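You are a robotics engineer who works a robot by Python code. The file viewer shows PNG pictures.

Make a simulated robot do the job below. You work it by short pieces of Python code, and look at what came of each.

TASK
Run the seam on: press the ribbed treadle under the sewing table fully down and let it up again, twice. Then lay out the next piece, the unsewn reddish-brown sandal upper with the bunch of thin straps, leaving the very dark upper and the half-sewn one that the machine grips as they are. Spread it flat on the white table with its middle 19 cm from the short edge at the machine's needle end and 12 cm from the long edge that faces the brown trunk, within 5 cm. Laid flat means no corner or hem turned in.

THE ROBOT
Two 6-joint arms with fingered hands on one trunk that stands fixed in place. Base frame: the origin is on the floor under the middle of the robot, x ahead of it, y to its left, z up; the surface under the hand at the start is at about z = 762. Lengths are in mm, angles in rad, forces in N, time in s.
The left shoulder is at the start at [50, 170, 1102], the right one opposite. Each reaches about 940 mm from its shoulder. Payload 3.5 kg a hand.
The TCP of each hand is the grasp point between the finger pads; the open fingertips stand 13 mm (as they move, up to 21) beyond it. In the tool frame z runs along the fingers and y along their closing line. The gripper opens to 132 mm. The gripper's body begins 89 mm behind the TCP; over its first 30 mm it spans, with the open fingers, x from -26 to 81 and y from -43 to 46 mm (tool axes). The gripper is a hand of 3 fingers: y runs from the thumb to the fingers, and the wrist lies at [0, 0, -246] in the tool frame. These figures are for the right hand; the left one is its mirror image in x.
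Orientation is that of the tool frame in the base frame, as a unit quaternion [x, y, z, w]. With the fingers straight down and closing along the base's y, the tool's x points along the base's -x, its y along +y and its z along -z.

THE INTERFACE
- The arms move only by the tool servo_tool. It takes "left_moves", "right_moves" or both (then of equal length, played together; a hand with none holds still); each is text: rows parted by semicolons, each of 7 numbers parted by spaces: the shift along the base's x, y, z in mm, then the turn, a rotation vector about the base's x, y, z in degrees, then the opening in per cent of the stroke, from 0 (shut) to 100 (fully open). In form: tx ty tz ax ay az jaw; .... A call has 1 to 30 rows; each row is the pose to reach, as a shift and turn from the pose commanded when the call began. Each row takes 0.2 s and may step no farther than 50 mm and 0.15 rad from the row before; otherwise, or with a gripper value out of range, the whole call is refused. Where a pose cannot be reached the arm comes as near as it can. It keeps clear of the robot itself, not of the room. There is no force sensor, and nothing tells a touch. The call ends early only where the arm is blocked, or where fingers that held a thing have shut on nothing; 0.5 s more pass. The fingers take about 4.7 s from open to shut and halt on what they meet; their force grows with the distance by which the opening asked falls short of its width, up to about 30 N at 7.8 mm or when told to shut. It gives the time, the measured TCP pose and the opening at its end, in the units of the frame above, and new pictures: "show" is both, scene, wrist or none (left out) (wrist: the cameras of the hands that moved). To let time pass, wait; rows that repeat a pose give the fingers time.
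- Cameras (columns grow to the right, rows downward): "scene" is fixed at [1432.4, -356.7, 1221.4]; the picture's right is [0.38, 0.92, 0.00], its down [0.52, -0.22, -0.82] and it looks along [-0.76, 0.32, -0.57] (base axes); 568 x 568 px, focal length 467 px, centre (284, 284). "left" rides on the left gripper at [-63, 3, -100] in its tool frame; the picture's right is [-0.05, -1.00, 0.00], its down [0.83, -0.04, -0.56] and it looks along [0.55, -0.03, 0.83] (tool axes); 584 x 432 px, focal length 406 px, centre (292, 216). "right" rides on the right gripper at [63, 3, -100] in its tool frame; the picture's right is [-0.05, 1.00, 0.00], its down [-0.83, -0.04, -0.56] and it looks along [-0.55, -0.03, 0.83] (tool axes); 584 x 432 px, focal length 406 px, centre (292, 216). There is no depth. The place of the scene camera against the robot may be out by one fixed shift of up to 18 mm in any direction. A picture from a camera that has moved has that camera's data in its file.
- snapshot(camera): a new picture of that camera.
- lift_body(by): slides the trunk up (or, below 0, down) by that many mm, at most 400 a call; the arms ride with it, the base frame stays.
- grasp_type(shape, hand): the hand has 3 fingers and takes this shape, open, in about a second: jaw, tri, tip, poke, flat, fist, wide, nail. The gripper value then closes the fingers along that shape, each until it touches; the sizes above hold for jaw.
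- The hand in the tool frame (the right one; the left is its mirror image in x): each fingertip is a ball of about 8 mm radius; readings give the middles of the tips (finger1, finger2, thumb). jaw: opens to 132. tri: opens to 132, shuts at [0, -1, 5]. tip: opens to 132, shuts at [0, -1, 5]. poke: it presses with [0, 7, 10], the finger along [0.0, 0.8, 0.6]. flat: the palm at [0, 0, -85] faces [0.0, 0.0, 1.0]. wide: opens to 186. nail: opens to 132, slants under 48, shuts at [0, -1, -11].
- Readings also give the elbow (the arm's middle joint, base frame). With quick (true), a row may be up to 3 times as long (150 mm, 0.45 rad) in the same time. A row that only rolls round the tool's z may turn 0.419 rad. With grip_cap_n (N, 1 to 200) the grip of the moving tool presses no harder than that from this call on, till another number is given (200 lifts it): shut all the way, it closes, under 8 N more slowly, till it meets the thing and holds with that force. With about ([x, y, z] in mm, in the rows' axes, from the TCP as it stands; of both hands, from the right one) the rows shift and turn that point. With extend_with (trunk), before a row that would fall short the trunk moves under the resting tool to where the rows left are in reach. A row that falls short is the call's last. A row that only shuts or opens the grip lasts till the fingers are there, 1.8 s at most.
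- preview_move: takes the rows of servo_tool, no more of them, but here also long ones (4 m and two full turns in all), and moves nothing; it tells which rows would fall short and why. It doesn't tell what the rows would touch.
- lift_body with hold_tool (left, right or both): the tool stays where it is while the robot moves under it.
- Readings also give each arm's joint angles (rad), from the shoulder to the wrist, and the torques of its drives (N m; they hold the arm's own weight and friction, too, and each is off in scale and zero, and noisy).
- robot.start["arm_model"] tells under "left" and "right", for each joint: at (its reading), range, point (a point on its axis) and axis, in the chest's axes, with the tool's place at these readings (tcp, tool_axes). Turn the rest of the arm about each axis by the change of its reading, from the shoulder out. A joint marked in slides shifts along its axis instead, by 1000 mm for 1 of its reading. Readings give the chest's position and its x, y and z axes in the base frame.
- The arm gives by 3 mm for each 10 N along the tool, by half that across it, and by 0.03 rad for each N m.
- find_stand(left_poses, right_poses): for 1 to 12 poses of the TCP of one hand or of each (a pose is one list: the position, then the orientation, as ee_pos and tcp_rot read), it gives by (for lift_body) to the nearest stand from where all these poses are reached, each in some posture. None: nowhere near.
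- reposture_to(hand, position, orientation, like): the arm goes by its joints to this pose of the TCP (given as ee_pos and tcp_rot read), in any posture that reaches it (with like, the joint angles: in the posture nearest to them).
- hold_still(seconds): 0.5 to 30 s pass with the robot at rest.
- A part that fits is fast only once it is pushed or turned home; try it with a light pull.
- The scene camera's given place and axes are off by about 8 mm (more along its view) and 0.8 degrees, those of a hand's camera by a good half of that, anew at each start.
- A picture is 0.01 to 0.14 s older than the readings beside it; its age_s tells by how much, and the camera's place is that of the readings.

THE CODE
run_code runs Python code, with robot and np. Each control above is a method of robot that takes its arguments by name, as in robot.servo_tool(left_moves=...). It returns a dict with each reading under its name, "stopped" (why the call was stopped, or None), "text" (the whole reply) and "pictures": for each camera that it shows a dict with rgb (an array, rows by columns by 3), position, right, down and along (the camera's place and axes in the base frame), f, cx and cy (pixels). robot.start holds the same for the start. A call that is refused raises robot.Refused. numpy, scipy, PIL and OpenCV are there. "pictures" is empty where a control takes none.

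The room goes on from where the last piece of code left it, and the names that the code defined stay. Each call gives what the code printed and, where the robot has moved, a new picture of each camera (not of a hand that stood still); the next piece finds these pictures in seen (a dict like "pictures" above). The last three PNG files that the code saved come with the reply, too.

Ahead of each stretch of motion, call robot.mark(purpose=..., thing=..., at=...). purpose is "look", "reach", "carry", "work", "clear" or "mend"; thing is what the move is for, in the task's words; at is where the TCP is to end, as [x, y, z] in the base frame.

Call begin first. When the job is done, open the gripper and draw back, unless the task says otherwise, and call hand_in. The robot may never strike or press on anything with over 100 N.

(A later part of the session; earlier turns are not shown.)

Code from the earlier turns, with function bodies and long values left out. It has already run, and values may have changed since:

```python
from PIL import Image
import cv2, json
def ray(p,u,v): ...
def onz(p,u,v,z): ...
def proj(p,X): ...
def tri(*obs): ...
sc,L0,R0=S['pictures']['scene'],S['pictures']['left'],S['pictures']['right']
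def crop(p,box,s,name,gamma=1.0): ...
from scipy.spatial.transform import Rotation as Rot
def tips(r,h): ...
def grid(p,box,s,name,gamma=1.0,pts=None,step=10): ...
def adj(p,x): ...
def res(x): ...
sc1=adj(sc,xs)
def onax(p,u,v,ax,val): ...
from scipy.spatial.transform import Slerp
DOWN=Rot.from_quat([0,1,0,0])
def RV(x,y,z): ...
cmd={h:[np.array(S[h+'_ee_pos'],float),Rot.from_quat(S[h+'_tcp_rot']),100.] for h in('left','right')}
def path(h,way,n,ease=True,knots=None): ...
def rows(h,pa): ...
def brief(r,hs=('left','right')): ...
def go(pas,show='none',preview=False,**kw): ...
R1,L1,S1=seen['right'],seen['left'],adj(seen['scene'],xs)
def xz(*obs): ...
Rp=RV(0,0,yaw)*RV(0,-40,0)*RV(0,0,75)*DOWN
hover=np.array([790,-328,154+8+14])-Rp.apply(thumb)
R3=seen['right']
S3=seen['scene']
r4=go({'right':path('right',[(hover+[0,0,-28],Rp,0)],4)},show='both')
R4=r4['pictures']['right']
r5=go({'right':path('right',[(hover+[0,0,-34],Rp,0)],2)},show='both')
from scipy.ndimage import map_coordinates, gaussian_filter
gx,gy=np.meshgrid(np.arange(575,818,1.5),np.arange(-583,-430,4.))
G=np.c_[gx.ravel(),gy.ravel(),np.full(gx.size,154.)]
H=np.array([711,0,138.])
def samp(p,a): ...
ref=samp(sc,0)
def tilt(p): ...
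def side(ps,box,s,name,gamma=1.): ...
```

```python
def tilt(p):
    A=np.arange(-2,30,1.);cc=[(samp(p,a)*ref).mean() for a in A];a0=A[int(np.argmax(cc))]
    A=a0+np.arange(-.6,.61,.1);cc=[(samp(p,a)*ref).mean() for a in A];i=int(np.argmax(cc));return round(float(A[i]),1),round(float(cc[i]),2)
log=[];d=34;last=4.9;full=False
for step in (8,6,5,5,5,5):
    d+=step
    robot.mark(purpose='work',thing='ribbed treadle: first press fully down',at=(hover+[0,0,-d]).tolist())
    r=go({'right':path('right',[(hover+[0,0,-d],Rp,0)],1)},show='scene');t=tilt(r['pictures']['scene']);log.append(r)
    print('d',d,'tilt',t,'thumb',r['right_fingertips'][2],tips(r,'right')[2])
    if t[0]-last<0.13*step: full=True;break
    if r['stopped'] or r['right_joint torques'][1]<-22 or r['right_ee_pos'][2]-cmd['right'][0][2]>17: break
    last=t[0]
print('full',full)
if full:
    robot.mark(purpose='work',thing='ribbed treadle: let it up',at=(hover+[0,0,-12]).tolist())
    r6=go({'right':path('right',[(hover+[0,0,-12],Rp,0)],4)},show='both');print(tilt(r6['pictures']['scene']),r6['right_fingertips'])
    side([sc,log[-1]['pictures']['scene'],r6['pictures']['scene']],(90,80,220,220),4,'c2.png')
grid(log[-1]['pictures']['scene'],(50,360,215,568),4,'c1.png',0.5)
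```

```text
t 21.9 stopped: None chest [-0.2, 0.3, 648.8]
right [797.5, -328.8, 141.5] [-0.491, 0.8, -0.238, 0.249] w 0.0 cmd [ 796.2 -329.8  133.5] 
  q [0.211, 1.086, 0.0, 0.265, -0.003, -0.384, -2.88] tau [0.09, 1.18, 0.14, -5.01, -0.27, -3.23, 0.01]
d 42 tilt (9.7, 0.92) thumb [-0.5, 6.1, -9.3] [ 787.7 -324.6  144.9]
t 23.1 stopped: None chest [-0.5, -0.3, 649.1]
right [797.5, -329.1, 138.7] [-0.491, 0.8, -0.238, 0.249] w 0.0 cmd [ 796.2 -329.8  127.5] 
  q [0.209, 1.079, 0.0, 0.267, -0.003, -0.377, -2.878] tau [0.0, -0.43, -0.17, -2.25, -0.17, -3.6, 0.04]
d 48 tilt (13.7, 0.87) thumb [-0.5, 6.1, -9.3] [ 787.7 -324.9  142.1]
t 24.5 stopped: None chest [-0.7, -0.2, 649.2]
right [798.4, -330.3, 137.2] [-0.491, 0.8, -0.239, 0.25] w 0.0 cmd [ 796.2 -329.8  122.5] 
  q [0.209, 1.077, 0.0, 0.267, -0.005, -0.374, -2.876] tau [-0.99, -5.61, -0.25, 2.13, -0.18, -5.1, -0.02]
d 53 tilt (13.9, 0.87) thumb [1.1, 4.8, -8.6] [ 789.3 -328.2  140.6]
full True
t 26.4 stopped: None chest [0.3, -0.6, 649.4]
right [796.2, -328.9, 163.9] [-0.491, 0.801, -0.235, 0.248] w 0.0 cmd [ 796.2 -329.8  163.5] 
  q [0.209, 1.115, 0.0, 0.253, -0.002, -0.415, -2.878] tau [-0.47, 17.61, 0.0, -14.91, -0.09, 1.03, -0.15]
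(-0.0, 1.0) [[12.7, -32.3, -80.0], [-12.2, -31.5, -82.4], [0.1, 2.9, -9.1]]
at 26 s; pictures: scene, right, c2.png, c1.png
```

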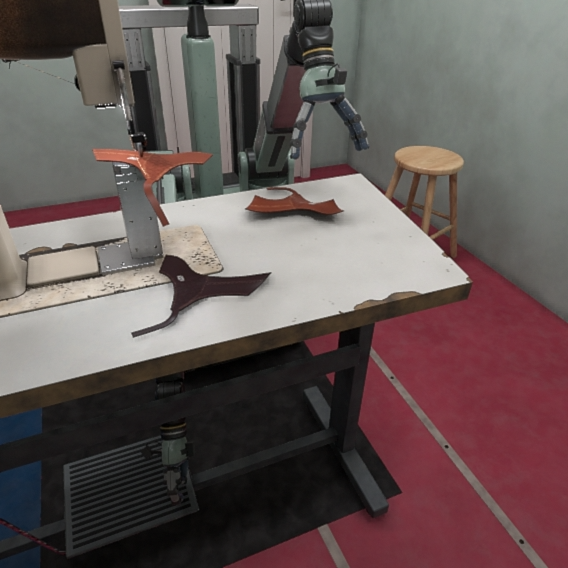

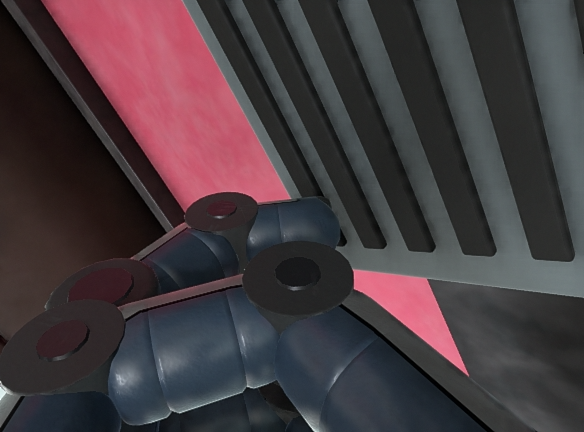

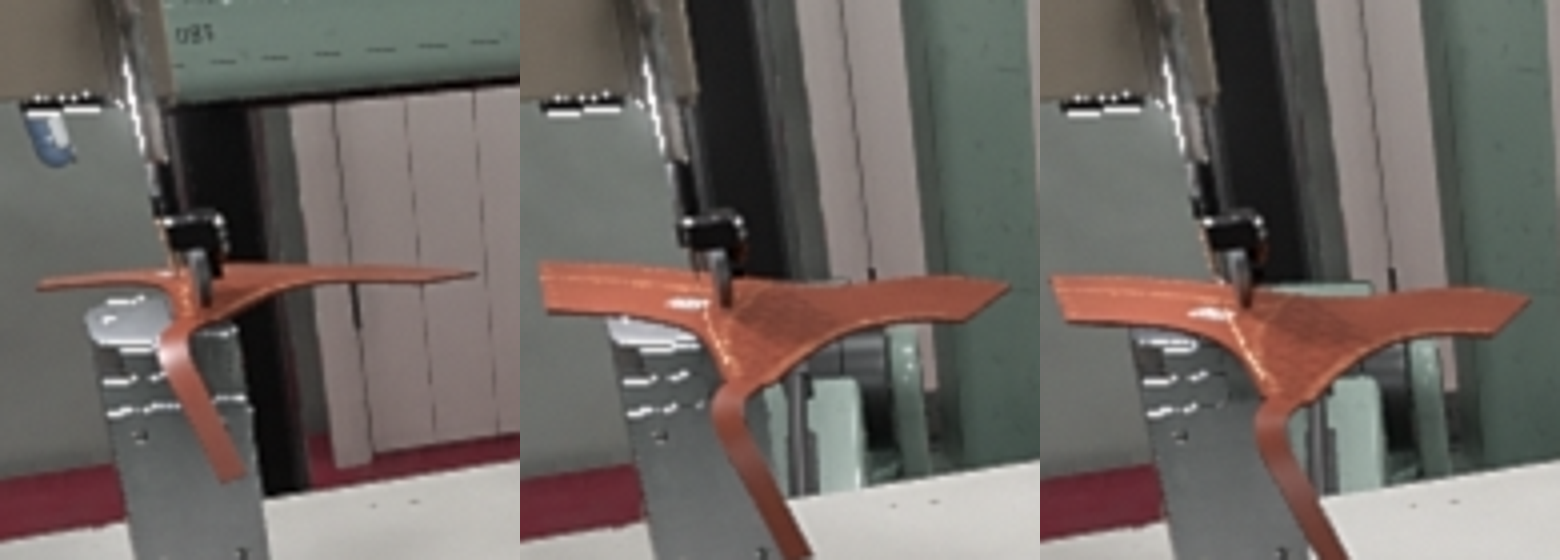

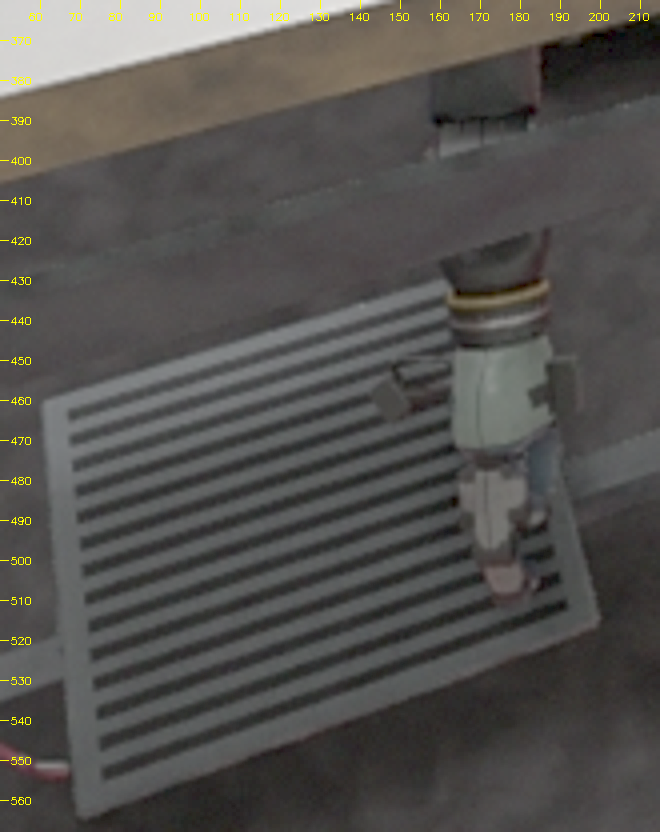

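```python
S6=seen['scene']
ps=[sc,r5['pictures']['scene']]+[l['pictures']['scene'] for l in log]+[S6]
side(ps[:3],(105,120,180,235),7,'c1.png',0.8)
side(ps[3:],(105,120,180,235),7,'c2.png',0.8)
grid(S6,(85,110,220,235),9,'c3.png',0.8)
```

```text
at 26 s; pictures: c1.png, c2.png, c3.png
```

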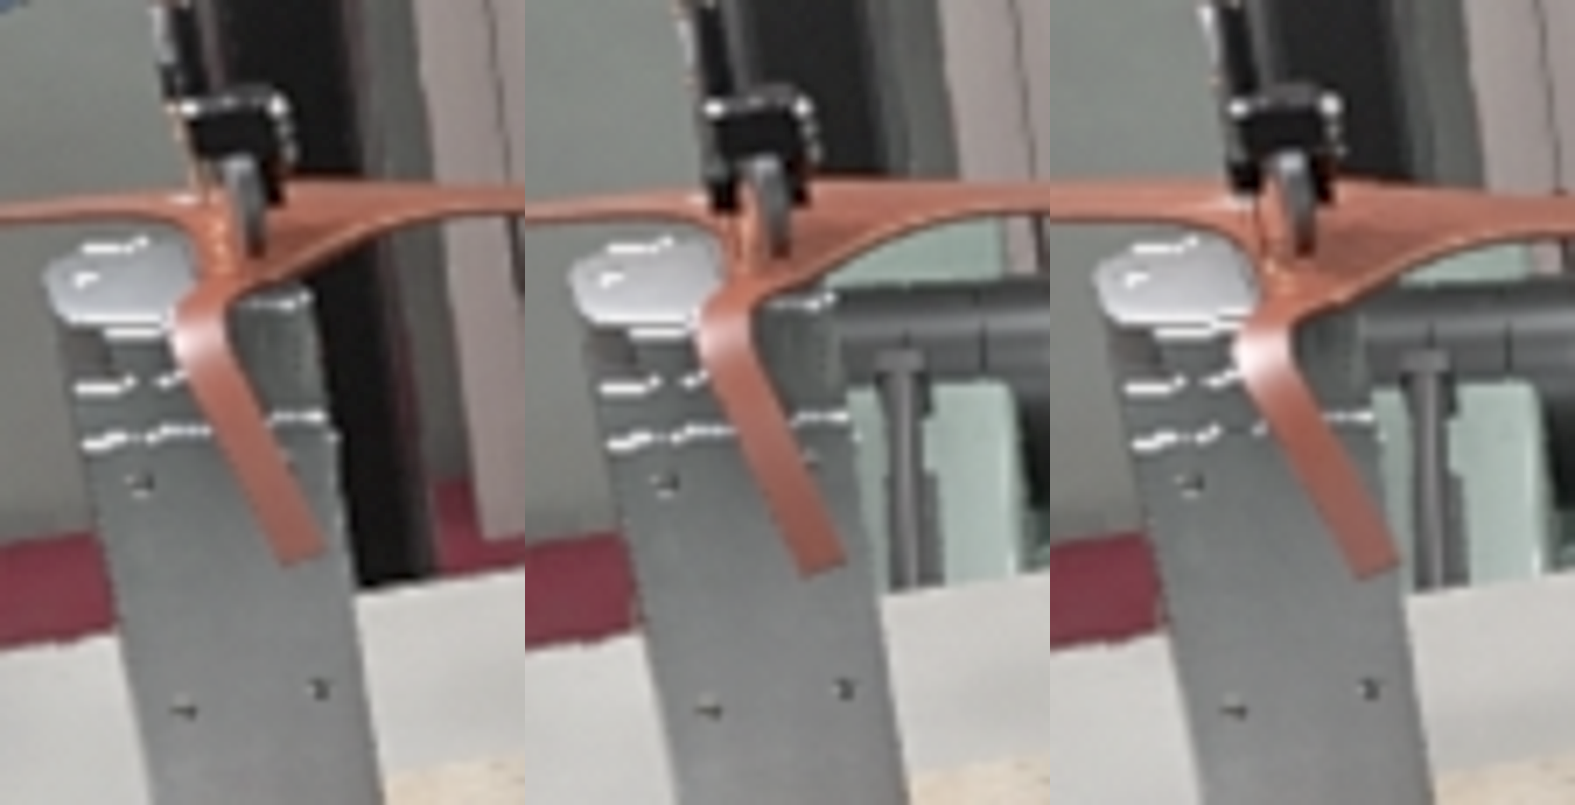

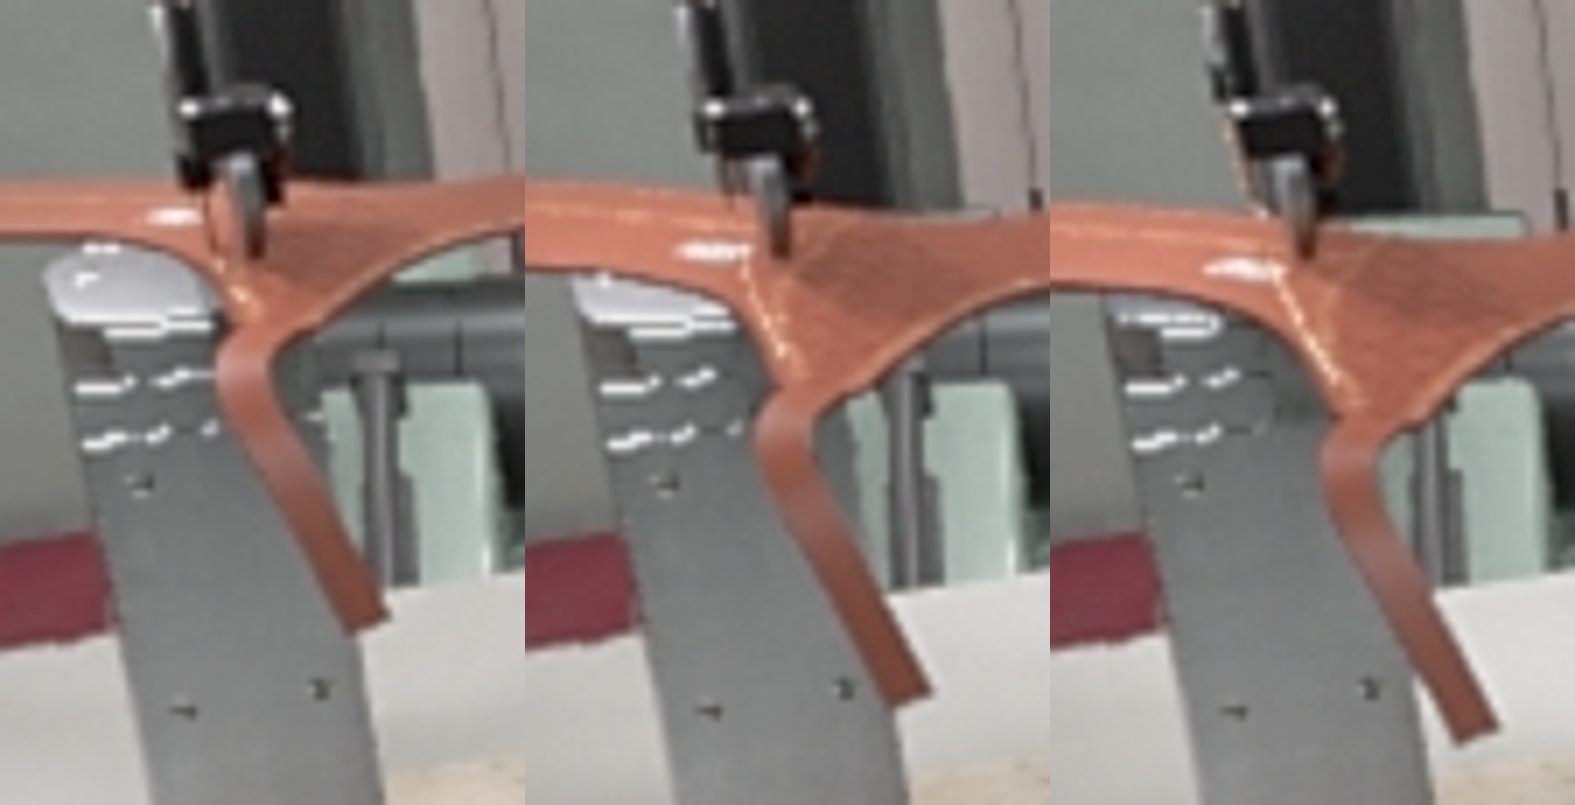

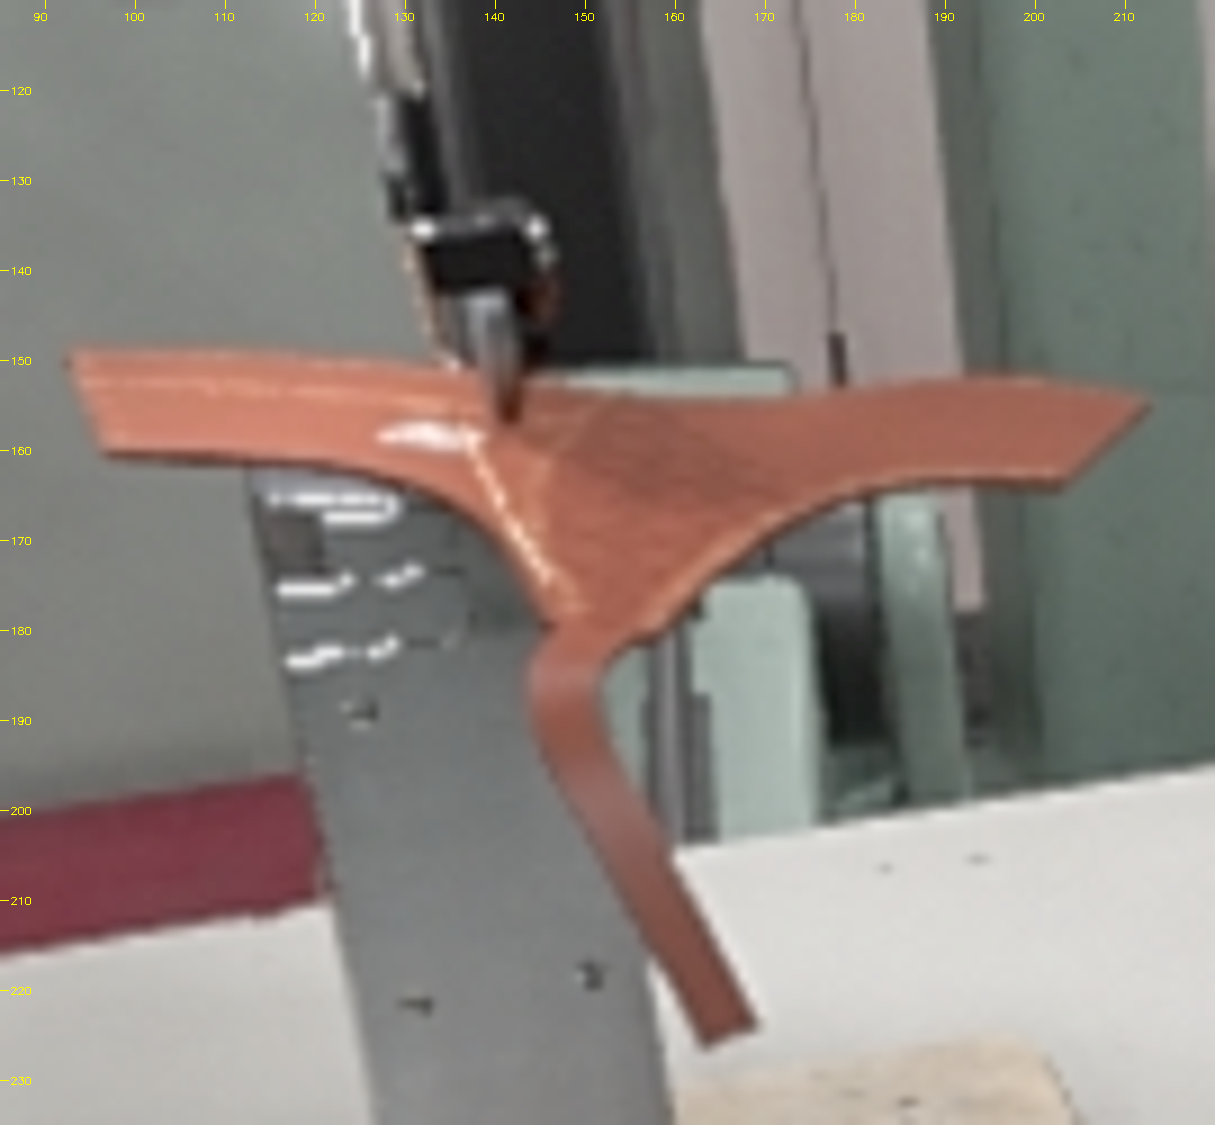

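```python
ds=[22,54,54,54,20,4]
pa=(np.array([hover+[0,0,-d] for d in ds]),Rot.concatenate([Rp]*len(ds)),np.zeros(len(ds)))
robot.mark(purpose='work',thing='ribbed treadle: second press fully down and let it up',at=(hover+[0,0,-4]).tolist())
r7=go({'right':pa},show='both');print(tilt(r7['pictures']['scene']),r7['right_fingertips'])
side([S6,r7['pictures']['scene']],(85,110,220,250),6,'c1.png',0.8)
```

```text
t 28.3 stopped: None chest [0.3, -0.6, 649.4]
right [796.9, -329.1, 170.6] [-0.491, 0.801, -0.237, 0.248] w 0.0 cmd [ 796.2 -329.8  171.5] 
  q [0.209, 1.124, 0.0, 0.25, -0.002, -0.426, -2.878] tau [-0.22, 17.81, 0.0, -14.0, -0.18, 0.76, -0.12]
(-0.0, 1.0) [[12.4, -31.9, -83.6], [-12.0, -32.6, -83.6], [-0.2, -1.6, -9.6]]
at 28 s; pictures: scene, right, c1.png
```

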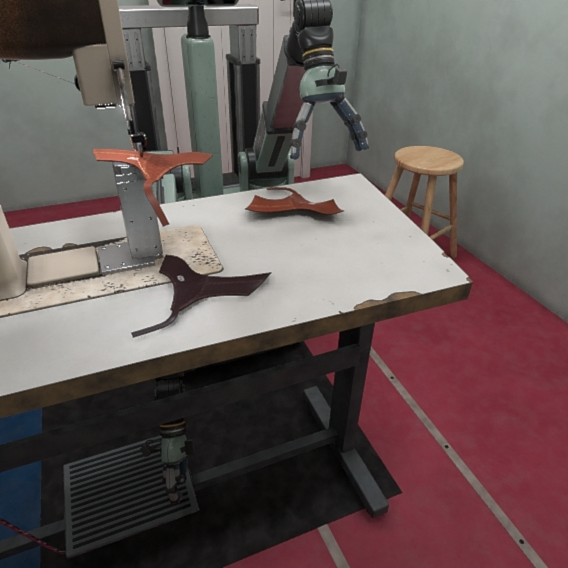

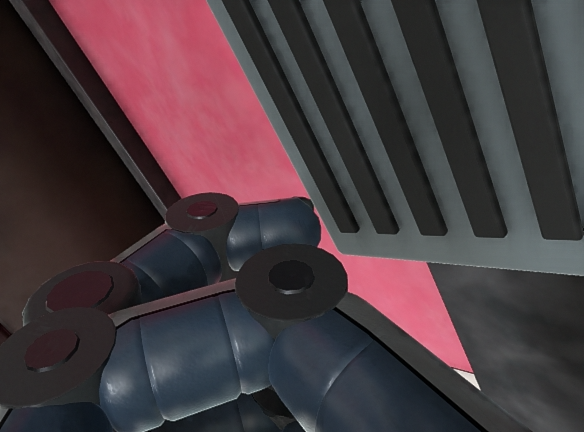

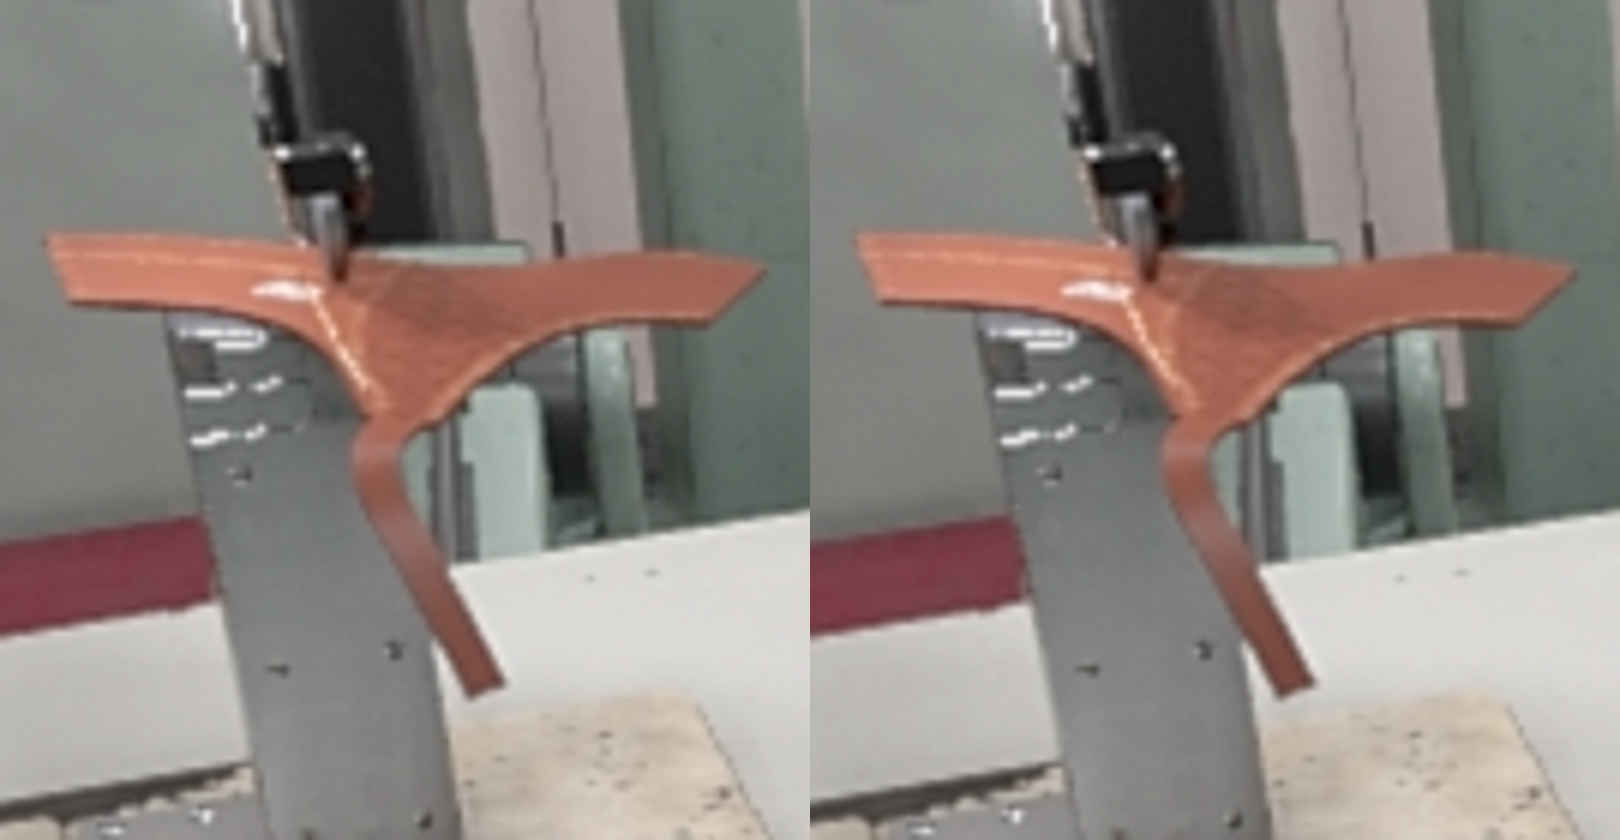

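```python
Rpark=RV(0,0,-35)*RV(0,-25,0)*DOWN
park=np.array([296,-532,615])+Rpark.apply([0,0,246])
m={'right':path('right',[((640,-415,285),Slerp([0,1],Rot.concatenate([Rp,Rpark]))(0.38),0),(park,Rpark,0)],18)}
P,Rs,_=m['right'];W=P+Rs.apply([0,0,-246]);print(np.c_[P,W,P+Rs.apply([81,0,-100])])
pr=go(m,preview=True)
if 'every row is in reach' in pr['text']:
    robot.mark(purpose='clear',thing='ribbed treadle under the sewing table',at=park.tolist())
    r8=go(m)
    if r8['stopped'] is None and np.linalg.norm(np.array(r8['right_ee_pos'])-park)<8:
        robot.mark(purpose='clear',thing='ribbed treadle under the sewing table',at=(park+[0,0,400]).tolist())
        r9=robot.lift_body(by=400,hold_tool='left');cmd['right'][0]=np.array(r9['right_ee_pos']);brief(r9)
L9=robot.snapshot(camera='left')['pictures']['left'];Image.fromarray(L9['rgb']).resize((1168,864),Image.BICUBIC).save('c1.png')
```

```text
[[ 793.  -331.4  174.3  638.6 -297.9  362.8  697.4 -390.5  237. ]
 [ 783.2 -336.2  182.5  629.7 -300.6  371.4  685.4 -393.   244. ]
 [ 767.  -344.4  196.1  615.1 -305.5  385.7  665.7 -397.1  255.5]
 [ 744.1 -356.3  214.5  594.8 -313.   405.2  638.5 -402.8  271.4]
 [ 715.4 -371.7  236.5  569.8 -323.4  428.8  604.9 -409.9  290.4]
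 [ 685.5 -388.4  257.4  544.2 -335.4  451.7  571.1 -417.4  308.8]
 [ 655.3 -405.9  276.3  518.9 -348.8  472.9  538.1 -425.2  325.7]
 [ 624.9 -424.1  293.1  493.7 -363.6  492.2  505.8 -433.3  341. ]
 [ 594.2 -443.2  309.1  468.8 -379.9  511.1  474.4 -441.7  356.1]
 [ 563.3 -463.   324.5  443.9 -397.7  529.4  444.  -450.7  371.1]
 [ 532.2 -483.5  339.   418.9 -417.2  547.   414.5 -460.7  385.9]
 [ 500.9 -504.8  352.5  393.7 -438.3  563.7  386.  -471.8  400.3]
 [ 469.3 -526.9  364.9  368.3 -461.1  579.4  358.4 -484.   414.3]
 [ 438.4 -549.1  375.8  343.2 -484.8  593.3  332.4 -497.3  427.2]
 [ 413.4 -567.4  383.5  322.8 -504.8  603.4  312.  -508.9  436.9]
 [ 395.5 -580.8  388.5  308.  -519.7  610.1  297.7 -517.8  443.4]
 [ 384.8 -588.9  391.2  299.  -528.9  613.8  289.2 -523.4  447.2]
 [ 381.2 -591.6  392.   296.  -532.   615.   286.4 -525.3  448.4]]
right max step 40.5 0.126
every row is in reach
right fingertips at the last pose, as now bent (base frame): [[325.0, -591.0, 462.0], [343.0, -604.0, 472.0], [377.0, -591.0, 400.0]]
t 32.3 stopped: None chest [0.2, -0.7, 649.4]
right [379.9, -591.1, 392.3] [0.293, 0.932, -0.063, 0.205] w 0.0 cmd [ 381.2 -591.6  392. ] 
  q [0.974, 1.494, 0.0, 0.019, 0.173, -1.093, -1.983] tau [0.32, 13.08, -0.28, -3.9, -0.18, 0.36, -0.01]
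t 39.3 stopped: None chest [0.7, -0.4, 1046.6]
left [620.3, 91.1, 892.4] [-0.001, 0.977, -0.001, 0.215] w 131.8 cmd [620.  90. 895.] 
  q [-0.166, 1.717, 0.0, 0.058, -0.072, -1.292, 1.744] tau [0.9, 15.89, 0.98, 3.82, -0.19, 0.55, -0.08]
right [380.4, -590.7, 791.9] [0.293, 0.932, -0.063, 0.204] w 0.0 cmd [ 380.4 -590.7  791.9] 
  q [0.974, 1.499, 0.0, 0.019, 0.169, -1.1, -1.981] tau [-0.26, 13.37, -0.39, -3.33, -0.1, 0.33, -0.05]
at 39 s; pictures: scene, right, c1.png
```

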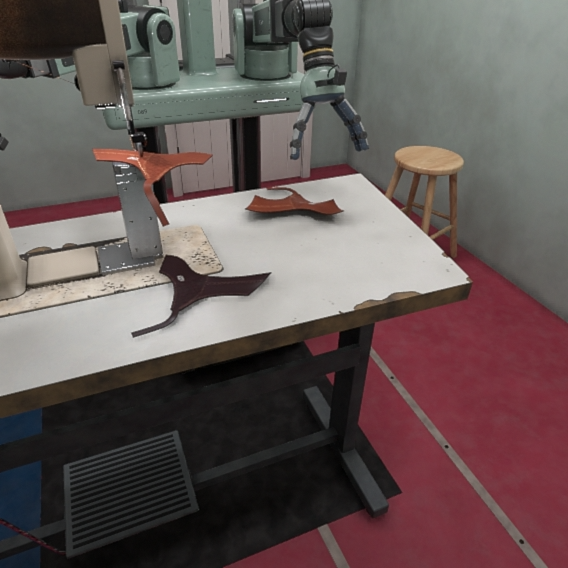

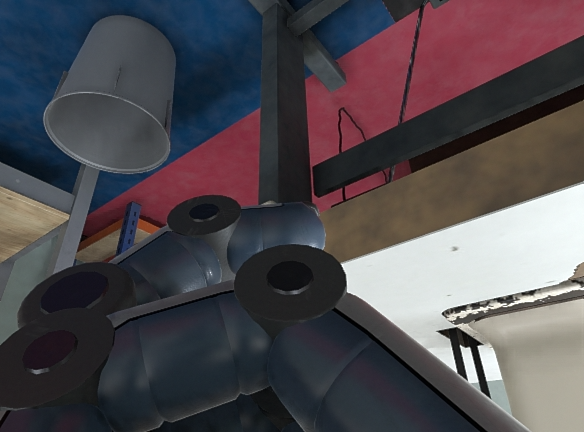

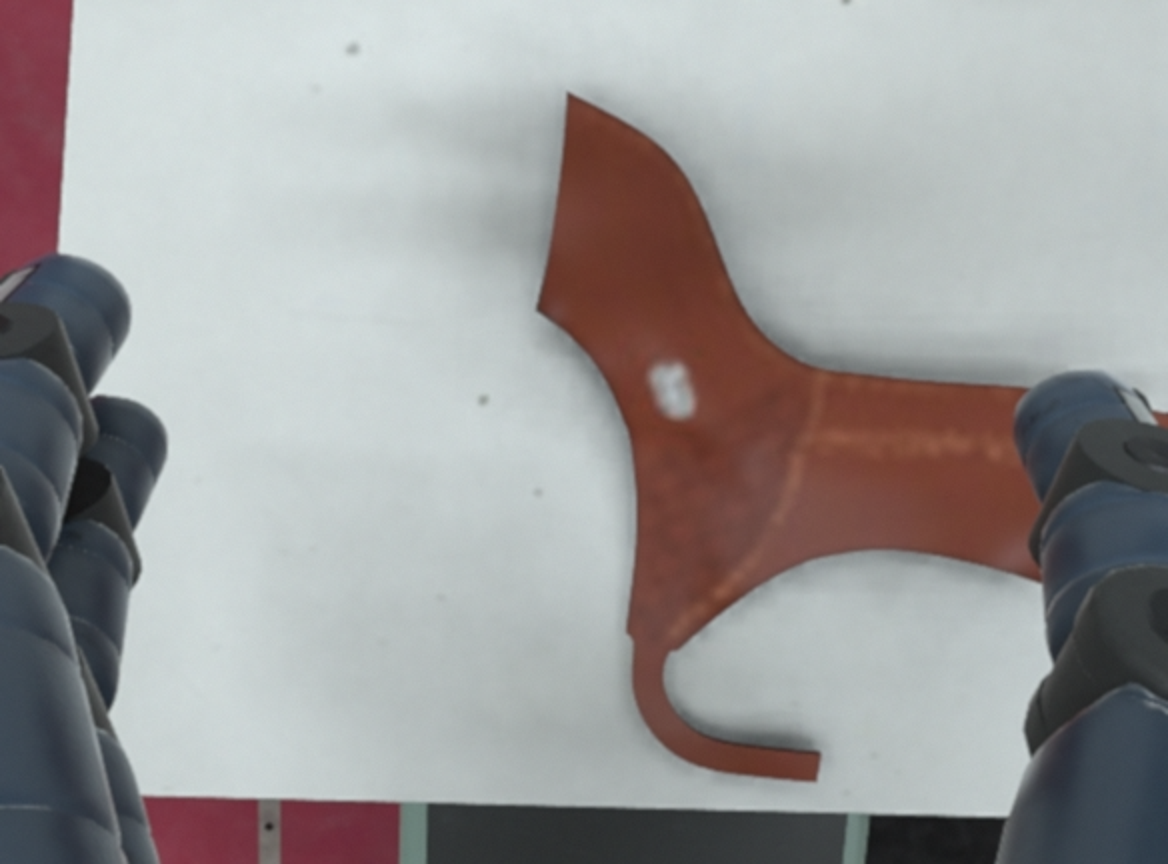

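```python
robot.mark(purpose='clear',thing='ribbed treadle under the sewing table',at=cmd['right'][0].tolist())
r=robot.grasp_type(shape='jaw',hand='right');cmd['right'][2]=100;brief(r,['right'])
def mask(p,box=None):
    a=p['rgb'].astype(float);m=((a[...,0]-a[...,1]>22)&(a[...,1]>=a[...,2]-3)).astype(np.uint8)
    if box is not None:
        k=np.zeros_like(m);k[box[1]:box[3],box[0]:box[2]]=1;m*=k
    n,l,st,_=cv2.connectedComponentsWithStats(m);i=1+np.argmax(st[1:,4])
    from scipy.ndimage import binary_fill_holes
    return binary_fill_holes(l==i)
mL0,mL1,mS=mask(L0,(390,0,584,225)),mask(L1,(240,20,584,398)),mask(sc,(235,180,355,225))
xx,yy,zz=np.meshgrid(np.arange(470,710,1.),np.arange(-90,130,1.),np.arange(762,805,1.),indexing='ij')
V=np.c_[xx.ravel(),yy.ravel(),zz.ravel()];ok=np.ones(len(V),bool)
for p,m_,free in((L0,mL0,lambda u,v:(u>582)|(v<1)),(L1,mL1,lambda u,v:(u>505)&(v>185)),(sc1,mS,lambda u,v:u<0)):
    uv=proj(p,V);s=map_coordinates(m_.astype(float),[uv[:,1]-.5,uv[:,0]-.5],order=1)>0.3
    ok&=s|free(uv[:,0],uv[:,1])
O=ok.reshape(xx.shape)
zmin=np.where(O,zz,999).min(2);zmax=np.where(O,zz,0).max(2)
print('x\\y',list(range(110,-81,-10)))
for x in range(690,480,-10):
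    print(x,' '.join('%2d-%2d'%(zmin[x-470,y+90]-762,zmax[x-470,y+90]-762) if O[x-470,y+90].any() else '  .  ' for y in range(110,-81,-10)))
Ls=np.mean([robot.snapshot(camera='scene')['pictures']['scene']['rgb'] for i in range(2)]+[sc['rgb'],S6['rgb'],S3['rgb']],0).astype(np.uint8)
grid({'rgb':Ls},(235,175,355,230),11,'c1.png',0.8)
```

```text
t 40.2 stopped: None chest [0.7, -0.4, 1046.6]
right [380.4, -590.8, 792.2] [0.293, 0.932, -0.063, 0.204] w 58.7 cmd [ 380.4 -590.7  791.9] 
  q [0.974, 1.501, 0.0, 0.019, 0.169, -1.1, -1.981] tau [-0.66, 12.8, -0.3, -3.78, -0.14, 0.49, -0.04]
x\y [110, 100, 90, 80, 70, 60, 50, 40, 30, 20, 10, 0, -10, -20, -30, -40, -50, -60, -70, -80]
690   .     .     .     .     .     .     .     .     .     .     .     .     .     .     .     .     .     .     .     .  
680   .     .   20-33 19-31   .     .     .     .     .     .     .     .     .     .     .     .     .     .     .     .  
670   .     .   13-33 15-42 16-42   .     .     .     .     .     .     .     .     .     .     .     .     .     .     .  
660   .     .    8-38  8-41 12-41 15-29   .     .     .     .     .     .     .     .     .     .     .     .     .     .  
650   .     .    2-35  5-35  7-34 11-34   .     .     .     .     .     .     .     .     .     .     .     .     .     .  
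640   .   26-29  0-31  1-30  5-30  9-29 13-29   .     .     .     .     .     .     .     .     .     .     .     .     .  
630   .     .    0-24  0-24  0-23  7-23 11-27 12-20   .     .     .     .     .     .     .     .     .     .     .     .  
620   .     .     .    0-19  0-19  2-18  6-27 10-34 12-42 31-42   .     .     .     .   30-42 33-42 18-42 21-42 22-42 28-39
610   .     .     .     .    0-12  0-16  1-25  5-34  7-42  7-42  6-40  8-37  7-37  9-36 11-40 10-41 14-42 16-42 20-42 24-32
600   .     .     .     .    0- 8  0-16  0-23  1-33  0-42  2-37  1-34  3-31  3-32  4-32  4-36  5-39 10-42 11-42 15-35   .  
590   .     .     .     .    3- 6  0-14  0-23  0-32  0-41  0-30  0-27  0-26  0-26  0-29  0-31  3-35  5-41  7-40 12-24   .  
580   .     .     .     .     .    0-12  0-23  0-32  0-39  0-41  0-20  0-22  0-21  0-25  0-29  0-33  0-37  4-29  9-17   .  
570   .     .     .     .     .    0-13  0-21  0-30  0-36  0-19  0-16  0-15  0-17  0-21  0-25  0-29  0-33  0-20   .     .  
560   .     .     .     .     .    0-13  0-22  0-28  0-13  0-11  0- 4   .     .     .     .    0- 6  0-24  0- 9   .     .  
550   .     .     .     .     .    0-11  0-20  0-11  0- 4   .     .     .     .     .     .     .     .     .     .     .  
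540   .     .     .     .     .    0-10  0-15  0- 2   .     .     .     .     .     .     .     .     .     .     .     .  
530   .     .     .     .     .    0-11  0- 1   .     .     .     .     .     .     .     .     .     .     .     .     .  
520   .     .     .     .     .    0- 9   .     .     .     .     .     .     .     .     .     .     .     .     .     .  
510   .     .     .     .     .    0- 7   .     .     .     .     .     .     .     .     .     .     .     .     .     .  
500   .     .     .     .     .    0- 3   .     .     .     .     .     .     .     .     .     .     .     .     .     .  
490   .     .     .     .     .     .     .     .     .     .     .     .     .     .     .     .     .     .     .     .
at 42 s; pictures: scene, right, c1.png
```

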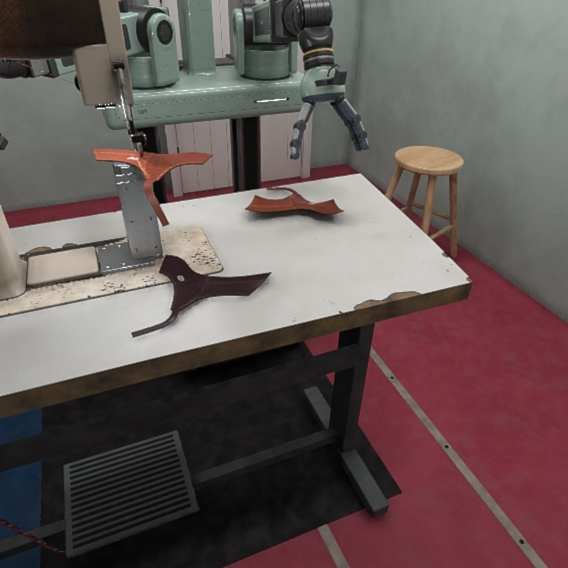

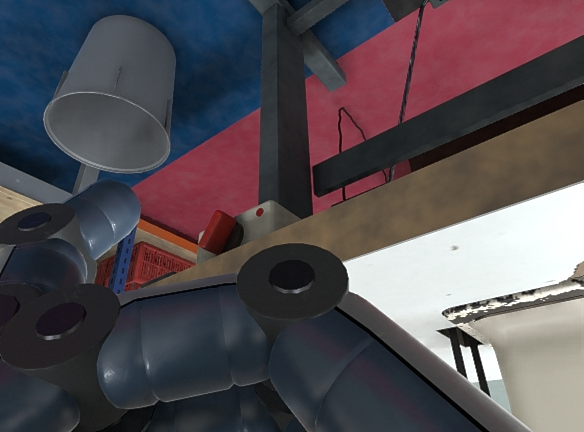

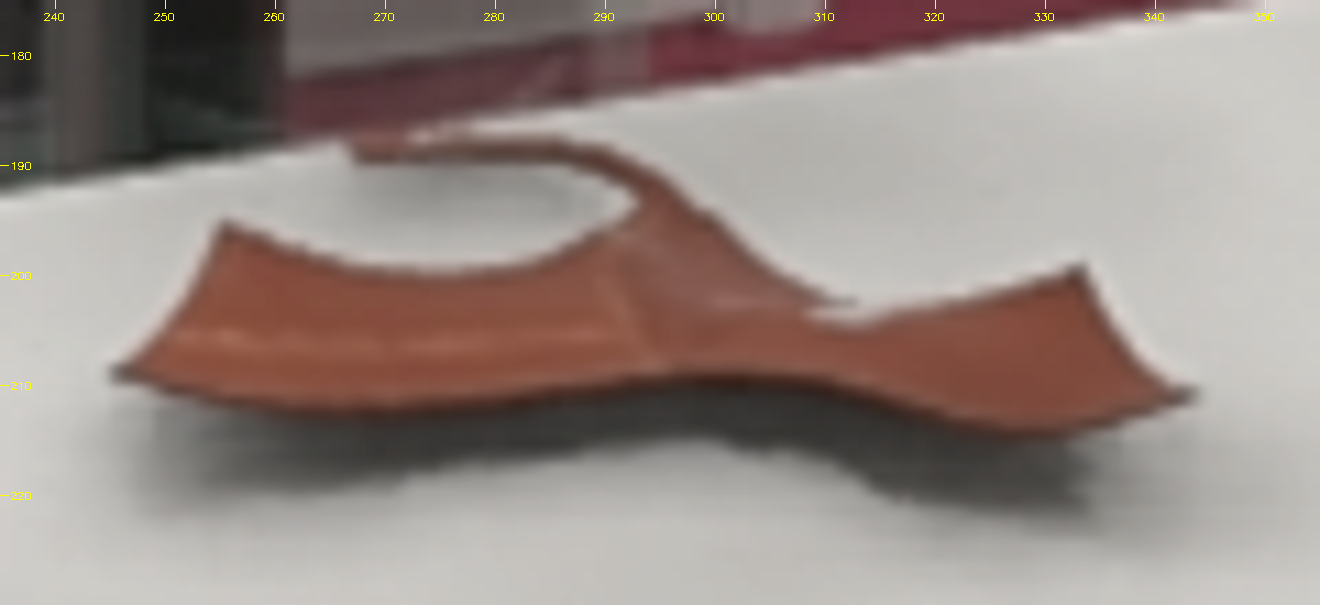

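```python
from scipy.ndimage import distance_transform_edt as edt
def sdf(m): return np.where(m,0.5-edt(m),edt(~m)-0.5)
def mask2(p,m):
    g=p['rgb'][...,1].astype(float);d=cv2.dilate(m.astype(np.uint8),np.ones((5,5),np.uint8))>0
    from scipy.ndimage import binary_fill_holes
    bg=np.median(g[d&~m]);fg=np.median(g[m]);return binary_fill_holes(d&(g<(bg+fg)/2))
mL0b,mL1b,mSb=mask2(L0,mL0),mask2(L1,mL1),mask2(sc,mS)
dL0,dS=sdf(mL0b),sdf(mS)
ct=max(cv2.findContours(mL1b.astype(np.uint8),cv2.RETR_EXTERNAL,cv2.CHAIN_APPROX_NONE)[0],key=len)[:,0]+0.5
Z=np.arange(755,800,.5);vis=cv2.resize(L1['rgb'],None,fx=2,fy=2)
for i,(u,v) in enumerate(ct[::22]):
    X=np.array([onz(L1,u,v,z) for z in Z]);out=[]
    for p,dd in((L0,dL0),(sc1,dS)):
        uv=proj(p,X);s=map_coordinates(dd,[uv[:,1]-.5,uv[:,0]-.5],order=1,mode='nearest')
        k=np.where(s[1:]*s[:-1]<0)[0];out.append([(float(Z[j]),round(float(abs(s[min(j+5,len(s)-1)]-s[max(j-5,0)])/5),2)) for j in k])
    print(i,(int(u),int(v)),onz(L1,u,v,773)[:2],out)
    cv2.circle(vis,(int(2*u),int(2*v)),3,(0,0,255),-1);cv2.putText(vis,str(i),(int(2*u)+4,int(2*v)),0,.5,(0,0,255),1)
Image.fromarray(vis).save('c1.png')
# table edges
e=[onz(L0,208.5,218.5,763),onz(L0,220.5,0,763),onz(L1,38,0,763),onz(L1,30,125,763),onz(sc1,361,174,763),onz(sc1,471.5,281.5,763)]
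print(np.array(e))
```

```text
0 (284, 48) [691.7  96.7] [[(774.5, 0.31)], []]
1 (283, 70) [679.9  96.7] [[(786.0, 0.36)], [(782.5, 0.37), (787.5, 0.31)]]
2 (280, 92) [667.8  97.8] [[(785.0, 0.44)], [(774.5, 0.38), (787.0, 0.32)]]
3 (277, 114) [655.6  99. ] [[(784.5, 0.42)], [(768.5, 0.34), (786.5, 0.27)]]
4 (273, 136) [643.1 100.8] [[(786.0, 0.4)], [(760.5, 0.43), (789.5, 0.21)]]
5 (272, 157) [631.1 100.8] [[], [(787.5, 0.43)]]
6 (293, 176) [620.7  88.1] [[(786.0, 0.17)], [(781.0, 0.3)]]
7 (307, 198) [608.1  79.2] [[(778.5, 0.27)], [(774.0, 0.41)]]
8 (315, 220) [595.1  73.7] [[(771.0, 0.25)], [(766.5, 0.4)]]
9 (318, 242) [581.8  71.1] [[(769.5, 0.25)], [(767.0, 0.32)]]
10 (319, 264) [568.2  69.7] [[(767.0, 0.26)], [(764.5, 0.36)]]
11 (317, 286) [554.2  70.1] [[(768.0, 0.25)], [(764.5, 0.31)]]
12 (315, 308) [540.1  70.5] [[(764.0, 0.26)], [(763.5, 0.32)]]
13 (317, 329) [526.4  68.4] [[(767.5, 0.23)], [(764.5, 0.31)]]
14 (319, 351) [511.8  66.3] [[(767.5, 0.23)], [(756.0, 0.2), (764.5, 0.29)]]
15 (334, 373) [497.3  55.9] [[(765.5, 0.16)], []]
16 (356, 383) [490.9  41.3] [[], []]
17 (378, 387) [488.7  27. ] [[(791.0, 0.04)], []]
18 (400, 389) [487.8  12.7] [[(782.5, 0.04), (787.5, 0.07), (799.0, 0.12)], []]
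19 (407, 375) [497.6   9. ] [[], []]
20 (385, 372) [499.1  23.3] [[(780.5, 0.05), (784.0, 0.07)], []]
21 (363, 369) [500.7  37.6] [[(797.0, 0.06)], []]
22 (341, 358) [507.6  52.1] [[(758.5, 0.11)], []]
23 (331, 337) [521.4  59.3] [[(765.5, 0.22)], [(763.0, 0.25), (771.0, 0.29)]]
24 (344, 319) [533.6  52. ] [[(769.5, 0.22)], [(764.0, 0.14), (770.0, 0.22), (778.0, 0.32)]]
25 (365, 301) [545.8  39.8] [[(778.5, 0.21)], [(769.5, 0.22), (783.0, 0.19), (786.0, 0.17)]]
26 (387, 286) [556.  27.] [[(783.0, 0.16)], [(774.0, 0.27), (791.5, 0.26), (795.0, 0.25)]]
27 (409, 277) [562.3  13.9] [[(782.0, 0.22)], [(774.0, 0.38)]]
28 (431, 274) [564.8   0.5] [[(779.0, 0.14)], [(775.0, 0.32)]]
29 (453, 274) [565.4 -13.2] [[(785.0, 0.15)], [(778.0, 0.42)]]
30 (475, 278) [563.4 -27.1] [[(782.0, 0.04)], [(781.5, 0.43)]]
31 (497, 283) [560.8 -41.2] [[(792.0, 0.13)], [(786.5, 0.43)]]
32 (519, 290) [556.9 -55.6] [[(792.5, 0.05)], [(760.0, 0.38), (790.5, 0.37)]]
33 (515, 272) [568.3 -51.6] [[], [(759.0, 0.45), (792.0, 0.43)]]
34 (522, 250) [582.3 -54. ] [[], [(766.0, 0.46), (795.5, 0.48)]]
35 (512, 228) [595.7 -46. ] [[], [(768.5, 0.44), (797.5, 0.41)]]
36 (509, 206) [608.9 -42.4] [[], [(772.0, 0.47)]]
37 (504, 194) [616.  -38.4] [[(775.5, 0.24)], [(774.0, 0.42)]]
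38 (482, 192) [616.6 -25. ] [[(777.5, 0.24)], [(774.5, 0.46)]]
39 (460, 191) [616.5 -11.7] [[(772.5, 0.23)], [(772.0, 0.44)]]
40 (438, 188) [617.7   1.7] [[(777.0, 0.13)], [(772.5, 0.45)]]
41 (416, 186) [618.3  15. ] [[(771.5, 0.24)], [(773.0, 0.45)]]
42 (394, 178) [622.3  28.5] [[(758.5, 0.07)], [(774.5, 0.44)]]
43 (374, 158) [633.4  41.3] [[], [(775.5, 0.45), (793.0, 0.39)]]
44 (363, 136) [645.7  48.7] [[(784.0, 0.21)], [(777.0, 0.46), (792.5, 0.34)]]
45 (354, 114) [657.8  54.8] [[(789.5, 0.23)], [(777.5, 0.41), (799.0, 0.2)]]
46 (344, 92) [669.7  61.4] [[(793.0, 0.24)], [(779.0, 0.49)]]
47 (326, 71) [680.6  72.4] [[], [(780.0, 0.37)]]
48 (304, 58) [686.9  85.2] [[], [(784.5, 0.48), (798.0, 0.29)]]
[[467.1 264.8 763. ]
 [668.8 243.1 763. ]
 [712.5 237.  763. ]
 [642.9 244.9 763. ]
 [472.3 265.3 763. ]
 [956.  199.5 763. ]]
at 42 s; pictures: c1.png
```

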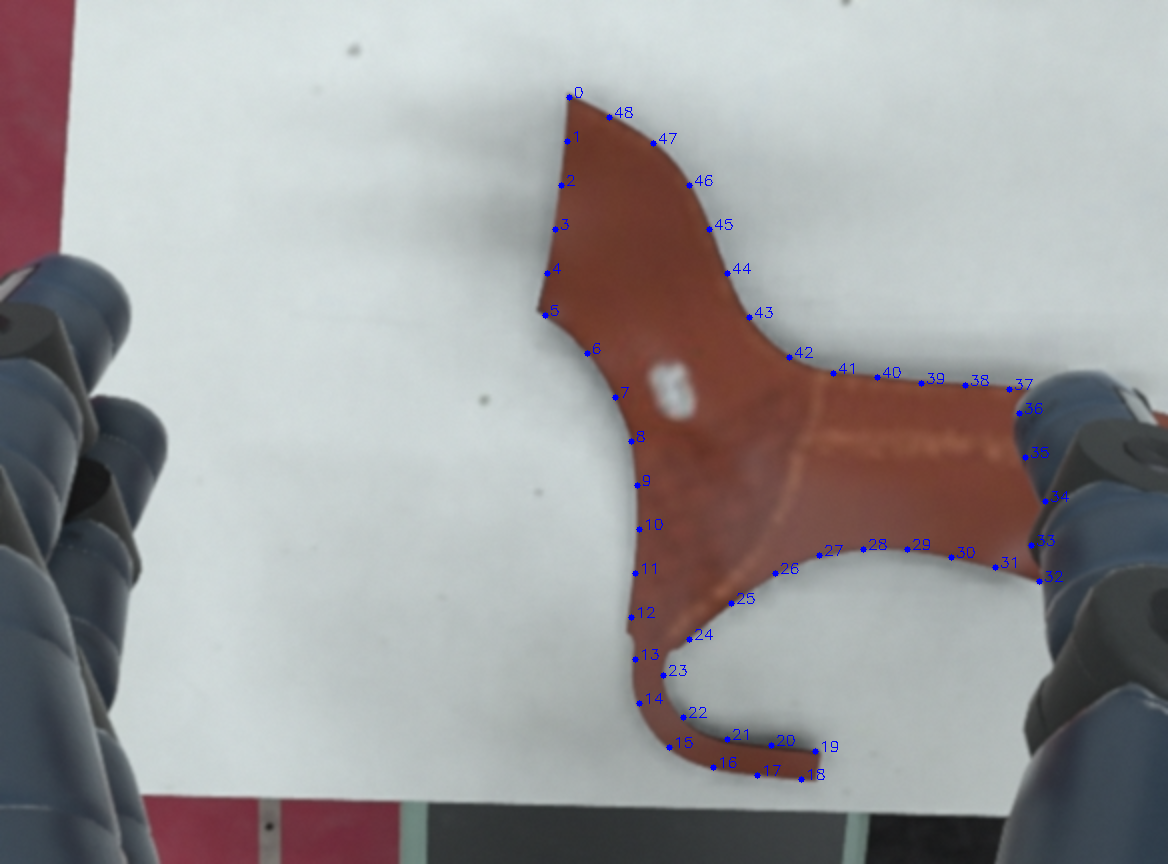

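```python
for (u,v) in [(406,218),(430,219),(460,220),(490,224)]:
    print([(z,proj(sc1,onz(L1,u,v,z)).round(1).tolist(),proj(L0,onz(L1,u,v,z)).round(1).tolist()) for z in (764,770,776)],onz(L1,u,v,770))
print('rtip',tri((sc1,245.3,209),(L1,610,205)),onz(sc1,245.3,209,790))
outl=[(689,97,789),(660,98,786),(633,102,790),(620,88,782),(608,79,775),(595,74,768),(568,70,765),(532,70,765),(510,66,765),(495,56,766),(490,41,769),(488,6,772),(498,8,772),(500,37,769),(506,52,766),(519,59,765),(532,52,766),(546,40,771),(556,27,775),(563,14,775),(566,0,776),(567,-12,779),(566,-24,782),(565,-36,787),(563,-49,793),(590,-59,788),(620,-77,790),(617,-55,780),(616,-38,775),(616,-12,772),(618,15,773),(622,28,774),(633,41,776),(658,55,778),(670,61,779),(680,72,780)]
outl=np.array(outl,float)
M=cv2.moments(outl[:,:2].astype(np.float32));cen=np.array([M['m10'],M['m01']])/M['m00'];print('centroid',cen,'area',M['m00'],'bbox',(outl.min(0)+outl.max(0))/2,cv2.minAreaRect(outl[:,:2].astype(np.float32)))
grid({'rgb':Ls},(235,175,355,230),10,'c1.png',0.8,proj(sc1,outl))
grid(L0,(390,0,584,230),5,'c2.png',0.8,proj(L0,outl))
grid({'rgb':Ls},(120,245,285,345),7,'c3.png',0.8)
print(robot.snapshot(camera='right')['text'])
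```

```text
[(764, [289.4, 209.8], [485.2, 106.9]), (770, [290.4, 207.3], [486.1, 108.1]), (776, [291.5, 204.7], [487.0, 109.3])] [598.7  18.5 770. ]
[(764, [282.9, 210.9], [502.2, 107.7]), (770, [284.0, 208.4], [503.0, 108.9]), (776, [285.2, 205.8], [503.8, 110.1])] [598.7   3.8 770. ]
[(764, [274.6, 212.4], [523.7, 108.6]), (770, [276.0, 209.8], [524.3, 109.7]), (776, [277.4, 207.2], [524.9, 110.9])] [599.  -14.7 770. ]
[(764, [265.8, 213.5], [544.6, 111.5]), (770, [267.4, 210.9], [545.0, 112.7]), (776, [269.0, 208.2], [545.4, 113.8])] [597.3 -33.5 770. ]
rtip (array([614.6, -87.6, 791.7]), [0.3447940821085419, 0.34479408210840634]) [611.8 -86.5 790. ]
centroid [596.2  30.6] area 12291.5 bbox [588.5  12.5 779. ] ((578.1375732421875, 40.74998474121094), (187.1791229248047, 165.63229370117188), 68.06610870361328)
taken
at 44 s; pictures: c1.png, c2.png, c3.png
```

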